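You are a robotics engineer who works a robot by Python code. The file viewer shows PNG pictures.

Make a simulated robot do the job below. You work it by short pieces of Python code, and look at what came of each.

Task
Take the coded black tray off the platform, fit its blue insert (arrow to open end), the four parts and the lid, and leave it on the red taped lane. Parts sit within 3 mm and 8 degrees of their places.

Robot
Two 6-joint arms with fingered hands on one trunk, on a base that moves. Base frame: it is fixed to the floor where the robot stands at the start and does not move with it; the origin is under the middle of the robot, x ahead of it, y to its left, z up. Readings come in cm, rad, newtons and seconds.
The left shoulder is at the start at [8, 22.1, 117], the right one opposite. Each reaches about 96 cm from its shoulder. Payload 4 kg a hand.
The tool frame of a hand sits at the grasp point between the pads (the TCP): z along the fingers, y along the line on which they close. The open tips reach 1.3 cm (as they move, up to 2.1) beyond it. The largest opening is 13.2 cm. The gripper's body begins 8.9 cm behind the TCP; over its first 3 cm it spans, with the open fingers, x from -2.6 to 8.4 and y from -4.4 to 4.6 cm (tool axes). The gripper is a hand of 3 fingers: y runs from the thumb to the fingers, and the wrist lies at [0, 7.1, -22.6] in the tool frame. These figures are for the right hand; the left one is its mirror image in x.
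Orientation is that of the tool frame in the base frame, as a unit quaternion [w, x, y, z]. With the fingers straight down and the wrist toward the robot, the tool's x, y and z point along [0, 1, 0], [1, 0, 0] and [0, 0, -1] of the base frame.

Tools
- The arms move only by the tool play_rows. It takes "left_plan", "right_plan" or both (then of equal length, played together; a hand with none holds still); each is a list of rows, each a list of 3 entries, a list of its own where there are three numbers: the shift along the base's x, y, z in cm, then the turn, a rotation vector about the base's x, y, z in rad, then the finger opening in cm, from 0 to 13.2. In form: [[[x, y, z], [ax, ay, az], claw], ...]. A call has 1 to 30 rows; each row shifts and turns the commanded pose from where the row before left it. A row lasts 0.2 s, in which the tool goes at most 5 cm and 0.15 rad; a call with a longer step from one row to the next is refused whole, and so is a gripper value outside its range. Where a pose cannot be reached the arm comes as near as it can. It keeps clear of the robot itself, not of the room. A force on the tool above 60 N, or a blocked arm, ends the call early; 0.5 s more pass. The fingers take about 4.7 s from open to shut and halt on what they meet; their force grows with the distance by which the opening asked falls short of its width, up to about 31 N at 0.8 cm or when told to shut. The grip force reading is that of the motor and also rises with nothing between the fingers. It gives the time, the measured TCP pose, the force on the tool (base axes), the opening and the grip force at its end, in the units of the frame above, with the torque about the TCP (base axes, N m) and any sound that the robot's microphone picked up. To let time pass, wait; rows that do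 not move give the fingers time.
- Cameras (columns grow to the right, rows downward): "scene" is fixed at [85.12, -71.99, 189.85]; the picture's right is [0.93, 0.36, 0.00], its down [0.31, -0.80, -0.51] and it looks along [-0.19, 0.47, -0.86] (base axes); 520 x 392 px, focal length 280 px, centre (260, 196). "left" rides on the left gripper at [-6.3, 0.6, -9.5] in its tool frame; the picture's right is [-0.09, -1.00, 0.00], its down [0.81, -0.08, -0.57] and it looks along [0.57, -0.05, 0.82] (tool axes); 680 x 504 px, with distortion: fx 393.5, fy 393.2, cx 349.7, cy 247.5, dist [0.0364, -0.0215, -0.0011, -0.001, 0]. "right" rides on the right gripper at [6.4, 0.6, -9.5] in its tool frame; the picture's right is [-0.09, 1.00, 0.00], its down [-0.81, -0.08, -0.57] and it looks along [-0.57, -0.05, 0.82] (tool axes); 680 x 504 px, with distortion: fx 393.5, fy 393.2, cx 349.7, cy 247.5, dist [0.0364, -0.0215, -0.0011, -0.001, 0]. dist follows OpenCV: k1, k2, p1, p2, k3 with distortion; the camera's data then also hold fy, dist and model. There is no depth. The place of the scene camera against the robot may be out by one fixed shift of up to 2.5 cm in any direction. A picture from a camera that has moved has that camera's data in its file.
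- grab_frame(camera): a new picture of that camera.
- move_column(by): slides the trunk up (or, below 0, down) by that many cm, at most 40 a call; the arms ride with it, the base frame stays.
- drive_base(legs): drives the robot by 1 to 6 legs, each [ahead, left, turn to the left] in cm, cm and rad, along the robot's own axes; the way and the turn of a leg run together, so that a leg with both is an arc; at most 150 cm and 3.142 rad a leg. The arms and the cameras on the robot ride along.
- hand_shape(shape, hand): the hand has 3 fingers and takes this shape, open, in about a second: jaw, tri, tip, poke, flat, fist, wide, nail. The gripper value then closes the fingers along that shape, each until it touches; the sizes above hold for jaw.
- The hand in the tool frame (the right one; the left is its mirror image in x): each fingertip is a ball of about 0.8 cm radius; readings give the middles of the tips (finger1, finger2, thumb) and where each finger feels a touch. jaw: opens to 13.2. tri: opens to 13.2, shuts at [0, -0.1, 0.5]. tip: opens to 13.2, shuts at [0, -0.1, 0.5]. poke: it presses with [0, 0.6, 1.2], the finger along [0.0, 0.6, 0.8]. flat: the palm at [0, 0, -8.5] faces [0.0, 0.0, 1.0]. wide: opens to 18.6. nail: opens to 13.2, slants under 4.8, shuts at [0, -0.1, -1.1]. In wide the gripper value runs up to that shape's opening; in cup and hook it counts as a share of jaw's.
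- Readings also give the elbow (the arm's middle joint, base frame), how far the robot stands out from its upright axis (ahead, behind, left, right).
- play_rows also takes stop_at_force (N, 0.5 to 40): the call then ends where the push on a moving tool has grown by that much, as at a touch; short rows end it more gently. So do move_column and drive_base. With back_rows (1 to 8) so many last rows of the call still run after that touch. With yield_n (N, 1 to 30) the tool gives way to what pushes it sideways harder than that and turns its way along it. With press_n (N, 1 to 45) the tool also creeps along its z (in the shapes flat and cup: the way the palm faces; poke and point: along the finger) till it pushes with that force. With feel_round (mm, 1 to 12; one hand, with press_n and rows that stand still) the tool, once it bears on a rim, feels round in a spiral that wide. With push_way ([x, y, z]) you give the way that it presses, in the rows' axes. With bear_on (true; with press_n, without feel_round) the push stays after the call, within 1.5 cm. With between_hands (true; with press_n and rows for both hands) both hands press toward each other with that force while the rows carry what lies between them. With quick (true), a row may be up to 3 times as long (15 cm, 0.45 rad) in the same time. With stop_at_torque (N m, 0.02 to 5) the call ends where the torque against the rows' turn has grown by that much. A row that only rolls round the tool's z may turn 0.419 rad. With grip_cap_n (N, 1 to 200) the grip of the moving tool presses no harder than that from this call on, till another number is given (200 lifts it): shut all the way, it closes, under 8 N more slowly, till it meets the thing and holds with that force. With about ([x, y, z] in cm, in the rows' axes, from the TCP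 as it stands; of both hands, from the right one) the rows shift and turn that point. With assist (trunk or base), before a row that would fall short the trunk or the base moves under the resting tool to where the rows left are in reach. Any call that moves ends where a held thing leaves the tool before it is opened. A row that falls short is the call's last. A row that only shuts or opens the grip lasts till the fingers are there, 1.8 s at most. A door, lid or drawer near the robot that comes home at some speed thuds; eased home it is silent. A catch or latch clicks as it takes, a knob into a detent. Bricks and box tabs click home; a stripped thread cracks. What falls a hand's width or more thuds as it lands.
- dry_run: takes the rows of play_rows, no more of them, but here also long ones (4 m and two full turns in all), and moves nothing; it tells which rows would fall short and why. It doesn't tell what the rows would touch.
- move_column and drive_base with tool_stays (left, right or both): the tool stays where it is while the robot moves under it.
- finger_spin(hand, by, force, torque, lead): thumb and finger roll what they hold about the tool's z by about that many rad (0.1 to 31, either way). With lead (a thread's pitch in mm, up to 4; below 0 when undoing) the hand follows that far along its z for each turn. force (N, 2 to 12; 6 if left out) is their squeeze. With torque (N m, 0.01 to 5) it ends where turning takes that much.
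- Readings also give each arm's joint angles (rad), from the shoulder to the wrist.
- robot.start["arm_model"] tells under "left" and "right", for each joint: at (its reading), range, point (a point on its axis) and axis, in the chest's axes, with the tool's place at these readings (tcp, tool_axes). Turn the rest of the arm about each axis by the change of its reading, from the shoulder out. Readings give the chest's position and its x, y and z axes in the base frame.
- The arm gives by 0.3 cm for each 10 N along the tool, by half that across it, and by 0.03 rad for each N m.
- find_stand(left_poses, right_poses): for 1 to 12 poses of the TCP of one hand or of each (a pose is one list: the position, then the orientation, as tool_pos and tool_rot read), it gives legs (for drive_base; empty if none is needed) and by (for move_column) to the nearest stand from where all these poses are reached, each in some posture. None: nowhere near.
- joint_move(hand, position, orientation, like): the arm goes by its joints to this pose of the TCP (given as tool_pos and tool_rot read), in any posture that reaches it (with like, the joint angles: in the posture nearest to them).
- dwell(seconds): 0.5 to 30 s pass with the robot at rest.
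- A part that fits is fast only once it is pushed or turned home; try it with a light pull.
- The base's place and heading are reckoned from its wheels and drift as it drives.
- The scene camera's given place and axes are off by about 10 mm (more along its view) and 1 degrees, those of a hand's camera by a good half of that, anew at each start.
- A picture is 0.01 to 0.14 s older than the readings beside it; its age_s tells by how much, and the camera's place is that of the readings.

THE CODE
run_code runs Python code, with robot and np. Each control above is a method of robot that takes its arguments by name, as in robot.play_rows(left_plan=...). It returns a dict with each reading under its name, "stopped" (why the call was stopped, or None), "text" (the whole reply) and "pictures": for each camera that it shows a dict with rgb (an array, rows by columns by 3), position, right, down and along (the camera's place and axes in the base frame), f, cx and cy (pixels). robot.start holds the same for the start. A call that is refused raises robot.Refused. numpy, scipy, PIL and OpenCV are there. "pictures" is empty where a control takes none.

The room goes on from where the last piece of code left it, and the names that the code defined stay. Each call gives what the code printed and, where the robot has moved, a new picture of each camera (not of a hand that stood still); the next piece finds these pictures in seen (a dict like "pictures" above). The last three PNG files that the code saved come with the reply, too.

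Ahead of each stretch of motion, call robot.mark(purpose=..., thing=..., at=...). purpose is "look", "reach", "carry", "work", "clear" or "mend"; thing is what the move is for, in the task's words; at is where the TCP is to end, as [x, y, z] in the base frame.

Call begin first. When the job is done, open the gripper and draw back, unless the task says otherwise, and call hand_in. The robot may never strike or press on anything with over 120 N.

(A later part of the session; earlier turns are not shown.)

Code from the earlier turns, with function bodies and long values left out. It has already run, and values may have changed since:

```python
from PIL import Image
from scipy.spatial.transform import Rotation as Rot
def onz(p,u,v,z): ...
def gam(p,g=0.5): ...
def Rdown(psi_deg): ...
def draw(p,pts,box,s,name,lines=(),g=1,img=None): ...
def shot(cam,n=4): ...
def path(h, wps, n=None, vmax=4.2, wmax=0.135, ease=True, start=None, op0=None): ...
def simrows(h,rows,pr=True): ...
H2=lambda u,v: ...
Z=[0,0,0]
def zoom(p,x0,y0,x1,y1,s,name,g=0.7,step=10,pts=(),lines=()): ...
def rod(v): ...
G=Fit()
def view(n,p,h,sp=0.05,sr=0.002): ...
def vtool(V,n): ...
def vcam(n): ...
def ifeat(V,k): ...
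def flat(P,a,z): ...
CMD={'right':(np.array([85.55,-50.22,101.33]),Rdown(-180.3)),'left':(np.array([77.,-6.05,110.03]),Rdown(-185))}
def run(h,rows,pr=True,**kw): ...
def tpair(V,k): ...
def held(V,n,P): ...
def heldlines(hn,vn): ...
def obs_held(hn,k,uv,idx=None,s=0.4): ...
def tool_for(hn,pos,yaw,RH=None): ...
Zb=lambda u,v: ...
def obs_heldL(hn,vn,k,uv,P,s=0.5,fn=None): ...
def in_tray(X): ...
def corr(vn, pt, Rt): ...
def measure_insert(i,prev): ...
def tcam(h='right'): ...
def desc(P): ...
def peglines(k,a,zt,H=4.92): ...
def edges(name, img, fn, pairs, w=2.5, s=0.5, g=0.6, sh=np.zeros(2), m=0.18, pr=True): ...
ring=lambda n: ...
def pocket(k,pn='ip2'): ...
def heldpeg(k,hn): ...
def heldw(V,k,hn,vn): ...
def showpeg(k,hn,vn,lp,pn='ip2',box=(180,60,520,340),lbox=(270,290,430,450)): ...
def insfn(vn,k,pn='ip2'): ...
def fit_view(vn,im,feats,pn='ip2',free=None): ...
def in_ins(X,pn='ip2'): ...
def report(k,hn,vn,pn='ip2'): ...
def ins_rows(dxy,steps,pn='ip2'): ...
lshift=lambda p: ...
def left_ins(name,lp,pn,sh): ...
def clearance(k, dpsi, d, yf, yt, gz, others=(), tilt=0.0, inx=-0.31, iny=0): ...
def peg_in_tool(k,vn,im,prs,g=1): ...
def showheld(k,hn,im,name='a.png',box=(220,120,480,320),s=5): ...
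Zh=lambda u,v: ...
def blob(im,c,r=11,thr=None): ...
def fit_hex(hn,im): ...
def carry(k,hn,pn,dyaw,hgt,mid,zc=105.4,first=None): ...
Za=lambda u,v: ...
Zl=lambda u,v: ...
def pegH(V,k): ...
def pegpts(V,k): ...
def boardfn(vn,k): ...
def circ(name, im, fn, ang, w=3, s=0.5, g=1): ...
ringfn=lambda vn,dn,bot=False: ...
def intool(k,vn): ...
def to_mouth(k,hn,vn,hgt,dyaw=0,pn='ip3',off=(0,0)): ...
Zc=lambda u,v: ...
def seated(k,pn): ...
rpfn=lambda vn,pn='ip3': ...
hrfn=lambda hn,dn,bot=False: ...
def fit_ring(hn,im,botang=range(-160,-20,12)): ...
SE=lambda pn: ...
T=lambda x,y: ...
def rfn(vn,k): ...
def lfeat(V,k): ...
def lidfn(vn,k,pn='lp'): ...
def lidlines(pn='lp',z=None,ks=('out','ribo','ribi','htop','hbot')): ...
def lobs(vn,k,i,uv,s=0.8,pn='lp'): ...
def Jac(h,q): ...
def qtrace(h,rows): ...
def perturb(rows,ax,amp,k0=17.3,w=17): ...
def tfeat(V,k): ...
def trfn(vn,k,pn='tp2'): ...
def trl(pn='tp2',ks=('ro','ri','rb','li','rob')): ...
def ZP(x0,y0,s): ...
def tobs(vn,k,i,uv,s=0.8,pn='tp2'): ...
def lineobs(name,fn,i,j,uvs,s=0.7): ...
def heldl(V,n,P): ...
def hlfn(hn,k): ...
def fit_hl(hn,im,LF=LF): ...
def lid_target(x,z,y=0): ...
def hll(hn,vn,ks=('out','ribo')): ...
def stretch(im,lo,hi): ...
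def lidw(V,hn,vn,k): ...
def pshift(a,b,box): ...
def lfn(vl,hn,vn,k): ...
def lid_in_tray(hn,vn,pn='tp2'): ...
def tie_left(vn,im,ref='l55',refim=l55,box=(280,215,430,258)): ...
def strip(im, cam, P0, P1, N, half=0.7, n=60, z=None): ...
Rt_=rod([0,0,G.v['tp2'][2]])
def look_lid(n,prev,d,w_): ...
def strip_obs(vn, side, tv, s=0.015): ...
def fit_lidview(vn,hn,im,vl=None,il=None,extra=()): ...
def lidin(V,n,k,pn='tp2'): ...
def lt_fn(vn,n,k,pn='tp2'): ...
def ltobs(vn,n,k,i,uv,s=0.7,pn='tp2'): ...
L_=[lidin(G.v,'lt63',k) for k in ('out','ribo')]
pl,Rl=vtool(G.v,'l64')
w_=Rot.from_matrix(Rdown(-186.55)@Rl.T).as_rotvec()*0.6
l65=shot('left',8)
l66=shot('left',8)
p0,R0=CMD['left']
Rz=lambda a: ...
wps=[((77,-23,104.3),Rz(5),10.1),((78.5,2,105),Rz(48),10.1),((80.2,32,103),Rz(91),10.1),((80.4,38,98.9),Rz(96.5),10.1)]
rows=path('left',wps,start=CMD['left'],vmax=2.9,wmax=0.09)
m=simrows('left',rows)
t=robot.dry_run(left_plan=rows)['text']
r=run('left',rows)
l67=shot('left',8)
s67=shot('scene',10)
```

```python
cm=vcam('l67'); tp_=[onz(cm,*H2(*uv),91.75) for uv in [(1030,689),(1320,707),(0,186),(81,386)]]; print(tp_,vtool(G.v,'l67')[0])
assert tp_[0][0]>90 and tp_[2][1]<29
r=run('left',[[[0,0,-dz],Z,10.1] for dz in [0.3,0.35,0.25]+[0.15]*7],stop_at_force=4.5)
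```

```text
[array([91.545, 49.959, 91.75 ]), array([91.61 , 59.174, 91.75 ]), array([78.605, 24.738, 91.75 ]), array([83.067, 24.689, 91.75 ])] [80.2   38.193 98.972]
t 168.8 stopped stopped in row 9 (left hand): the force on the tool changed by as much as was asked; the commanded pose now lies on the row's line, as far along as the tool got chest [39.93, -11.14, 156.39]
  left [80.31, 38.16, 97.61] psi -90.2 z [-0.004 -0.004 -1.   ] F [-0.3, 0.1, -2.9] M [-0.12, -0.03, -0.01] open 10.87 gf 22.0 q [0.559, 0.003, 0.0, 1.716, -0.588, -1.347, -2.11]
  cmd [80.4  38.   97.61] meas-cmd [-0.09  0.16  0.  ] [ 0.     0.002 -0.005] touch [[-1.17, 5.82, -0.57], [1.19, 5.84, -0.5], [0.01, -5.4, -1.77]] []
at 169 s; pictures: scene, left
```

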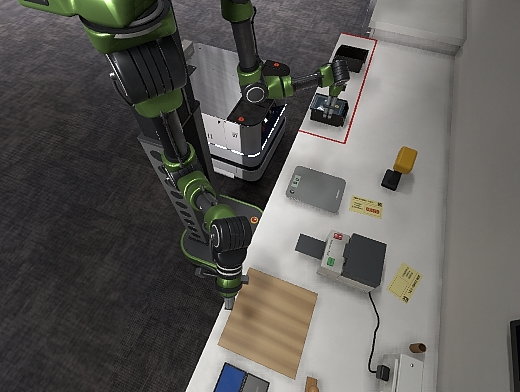

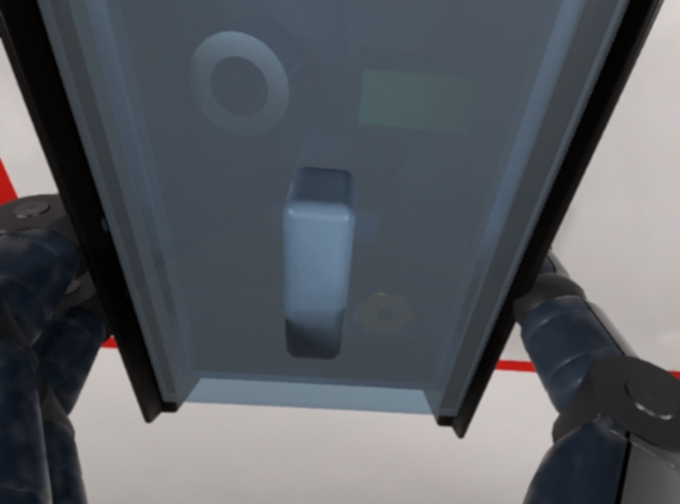

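```python
robot.mark(purpose='clear',thing='coded black tray',at=[72,38,113.5])
p0,R0=CMD['left']; ps=p0+[0,0,-0.08]
rows=[[[0,0,-0.08],Z,10.1],[Z,Z,13.2]]+path('left',[(ps+[0,0,3.5],R0,13.2),(ps+[-1.5,0,8],R0,13.2),((72,38,113.5),R0,13.2)],start=(ps,R0),op0=13.2,vmax=2.6)
m=simrows('left',rows); assert m>0.05 and robot.dry_run(left_plan=rows)['text'].startswith('every')
r=run('left',rows)
l69=shot('left',12); view('l69',l69,'left',0.15,0.005); s69=shot('scene',10)
Image.fromarray(gam(l69['rgb'],0.7)).resize((1360,1008),Image.BICUBIC).save('a.png')
zoom(s69,280,20,400,160,8,'b.png',g=0.8,step=20)
```

```text
margins [0.66, 0.66, 0.63, 0.56, 0.5, 0.45, 0.4, 0.36, 0.32, 0.31] q end [ 0.69 -0.05  2.26 -0.52 -1.7  -2.48] elbow [ 49.  12. 119.]
t 172.2 stopped None chest [39.86, -11.29, 156.38]
  left [71.95, 38.05, 113.37] psi -90.1 z [ 0. -0. -1.] F [-1.1, 0.4, -0.1] M [0.05, -0.02, 0.02] open 13.19 gf 0.1 q [0.696, -0.056, 0.0, 2.264, -0.518, -1.693, -2.473]
  cmd [ 72.   38.  113.5] meas-cmd [-0.05  0.05 -0.13] [ 0.004 -0.002 -0.003] touch None []
at 172 s; pictures: scene, left, a.png, b.png
```

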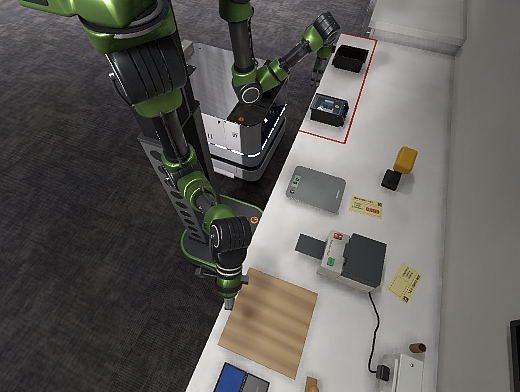

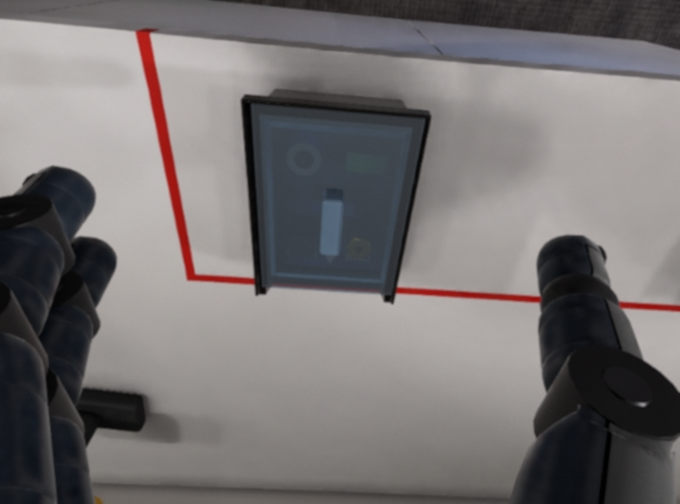

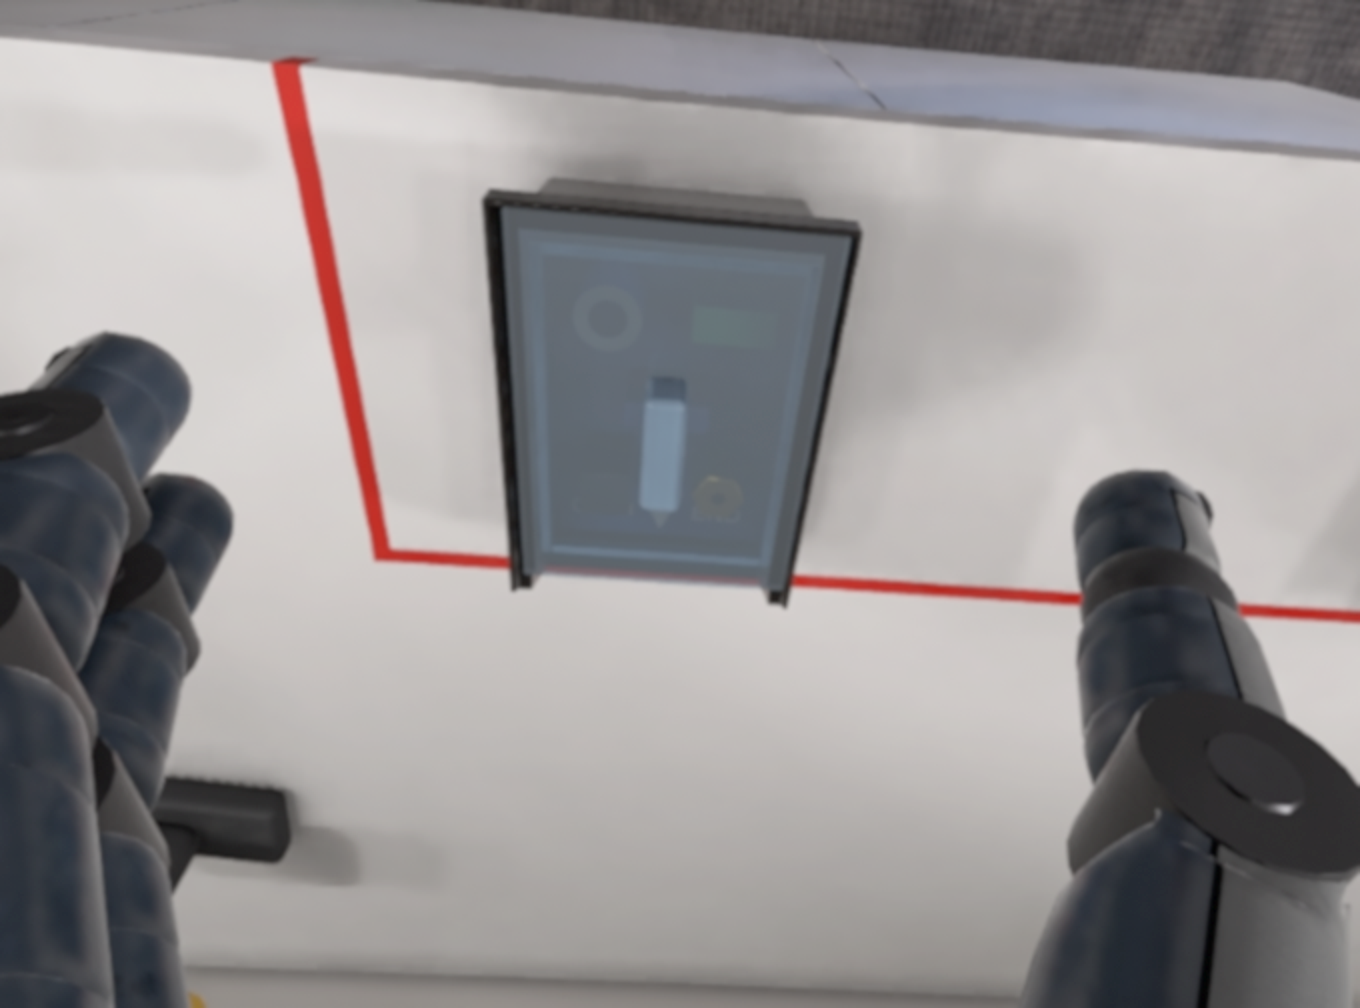

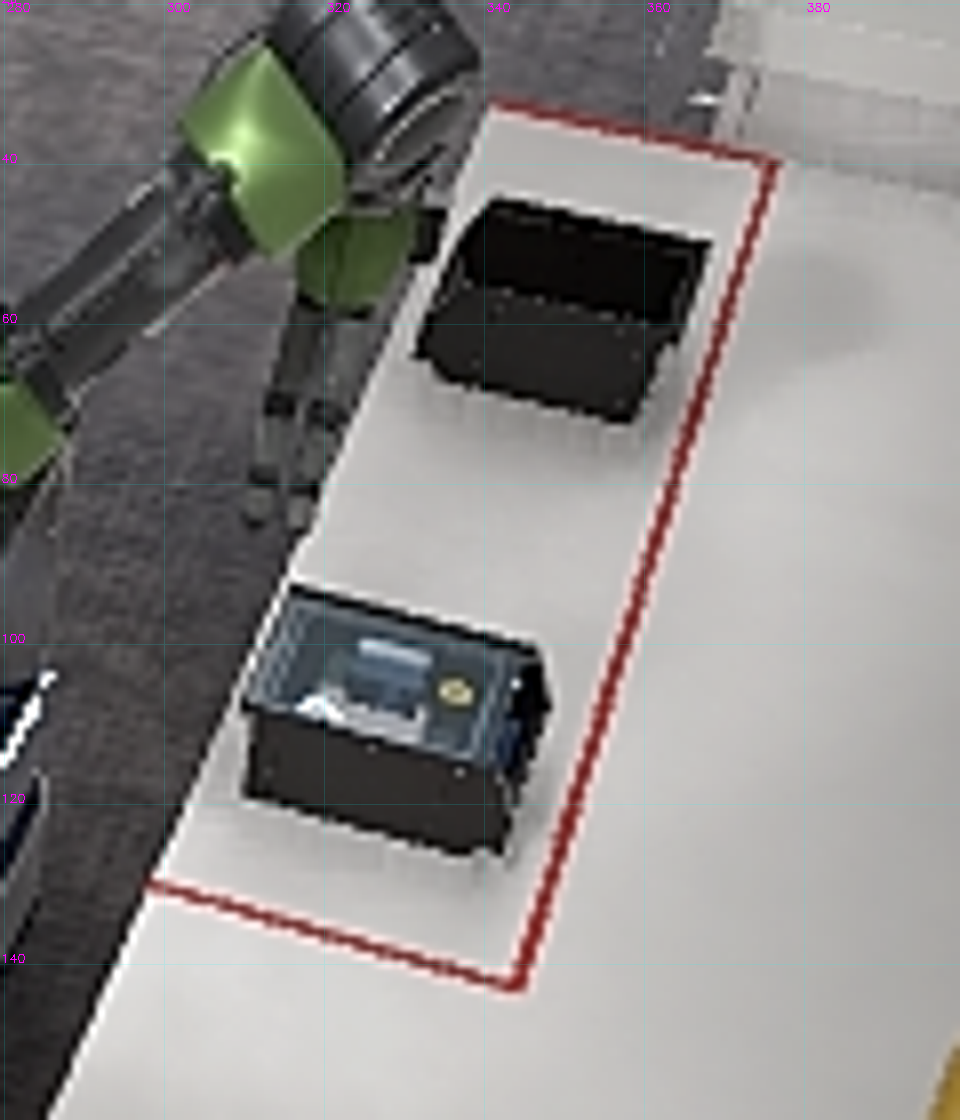

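```python
G.var('tp3',[79.85,37.95,np.pi],[1,1,.05])
for i,uv in [(0,(510,591)),(1,(482,198)),(2,(862,231)),(3,(787,608))]: tobs('l69','ro',i,H2(*uv),0.8,'tp3')
G.solve(['tp3','vl69']); G.show('tp3','vl69')
def to3(X): return flat((np.atleast_2d(X)-np.r_[G.v['tp2'][:2],0])@Rt_,G.v['tp3'],0)
cm=vcam('l69'); print('tape inner corner',onz(cm,*H2(389,548),91.75),'bench edge',onz(cm,*H2(660,97),91.75))
print('tray extent',flat(np.array([[8.2,5.5,0],[-8.85,-5.5,0]]),G.v['tp3'],0))
print(l69['rgb'][150:260:20,300])
en=stretch(l69['rgb'],50,100)
draw(cm,[],(230,80,445,315),5.5,'a.png',lines=[],img=en)
draw(cm,[],(230,80,445,315),5.5,'b.png',lines=[to3(a) for a in SE('ip3')]+[np.r_[a,a[:1]] for a in [lidin(G.v,'lt63','out','tp3'),lidin(G.v,'lt63','ribo','tp3'),lidin(G.v,'lt63','htop','tp3'),to3(flat(ifeat(G.v,'arrow'),G.v['ip3'],G.v['iz2']))]]+trl('tp3',('ro',)),img=en)
Image.fromarray(np.hstack([robot.start['pictures']['scene']['rgb'],s69['rgb']])).resize((1560,588),Image.BICUBIC).save('c.png')
```

```text
rms 0.2 ; worst: []
tp3 [79.7328, 38.061, 3.1339] sd [0.162, 0.169, 0.006]
vl69 [0.0026, -0.0025, -0.0178, 0.0005, 0.0014, 0.0001] sd [0.148, 0.148, 0.082, 0.005, 0.004, 0.005]
tape inner corner [91.139 24.661 91.75 ] bench edge [69.66 37.3  91.75]
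tray extent [[71.491 32.624  0.   ]
 [88.625 43.493  0.   ]]
[[70 79 88]
 [75 84 94]
 [66 75 84]
 [65 74 84]
 [63 70 78]
 [64 71 79]]
at 172 s; pictures: a.png, b.png, c.png
```

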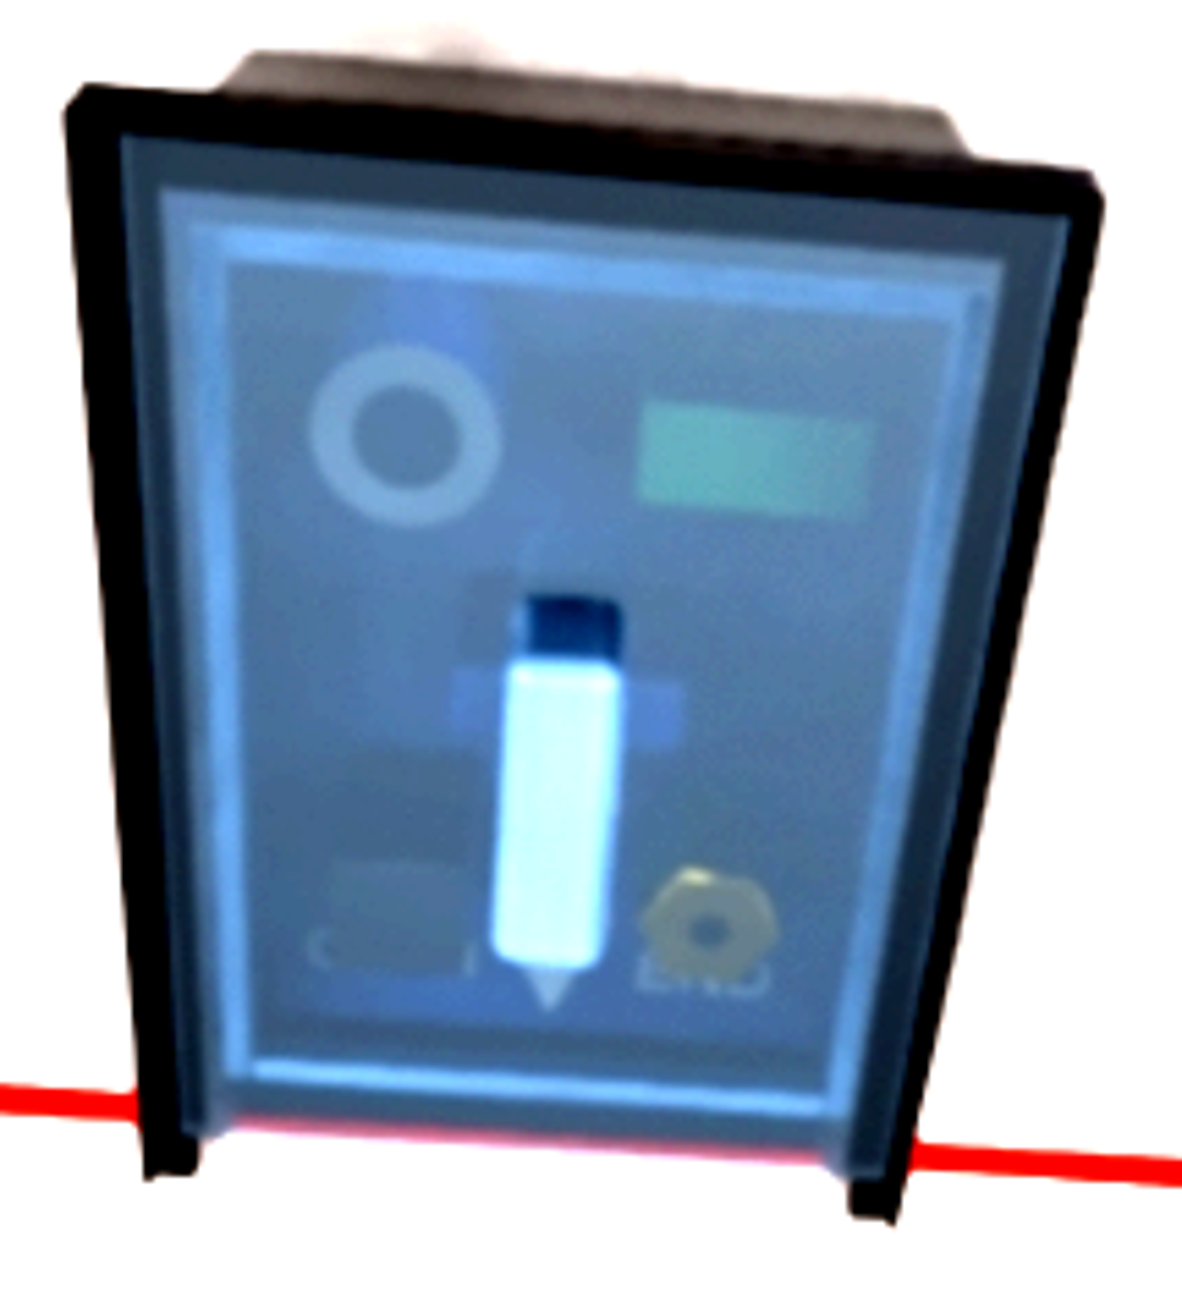

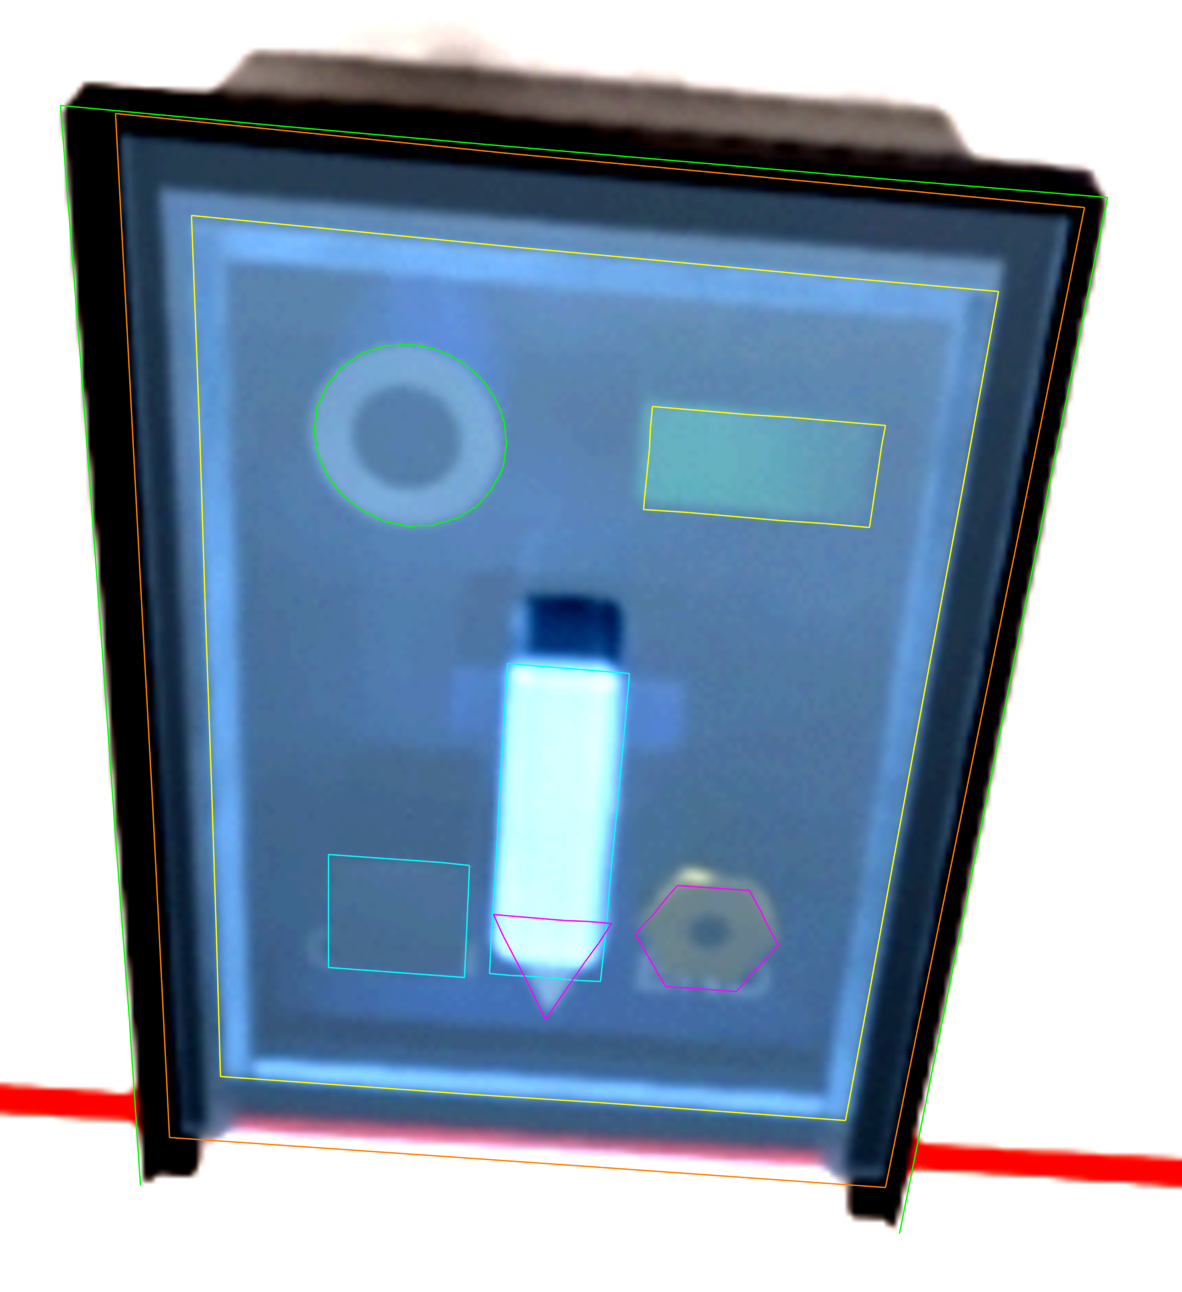

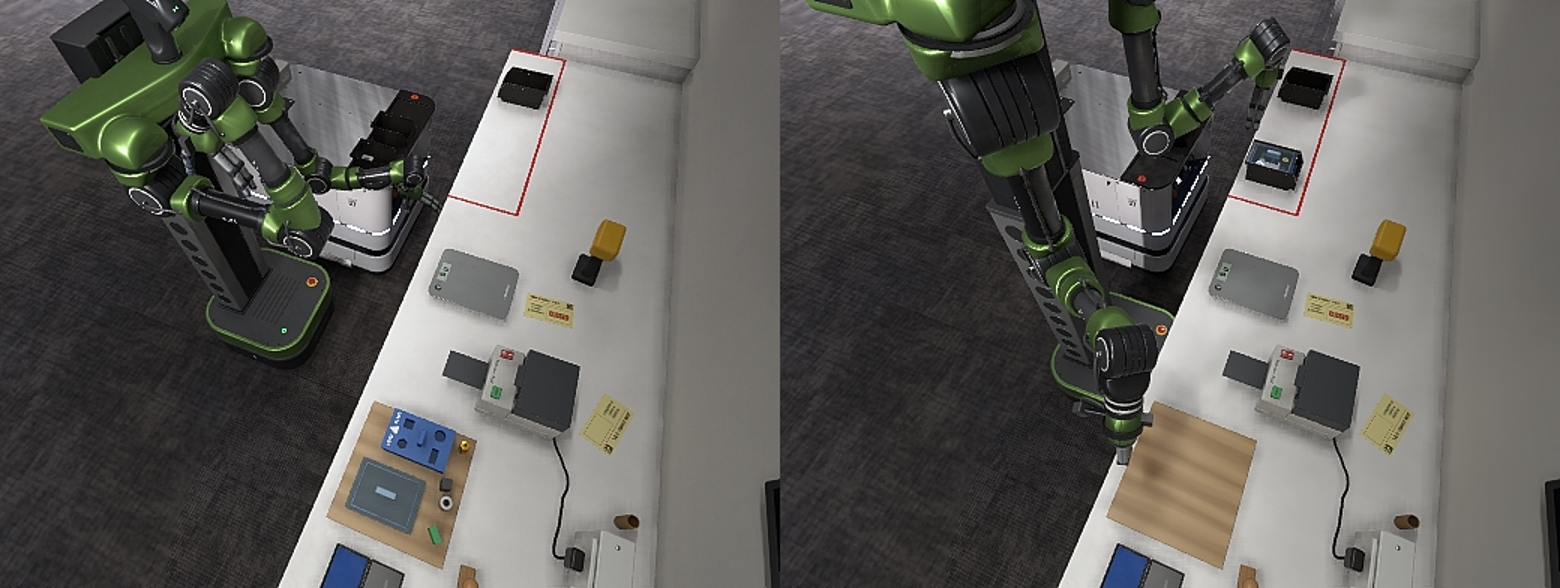

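Request:
hand_in()

```text
Handed in.
```

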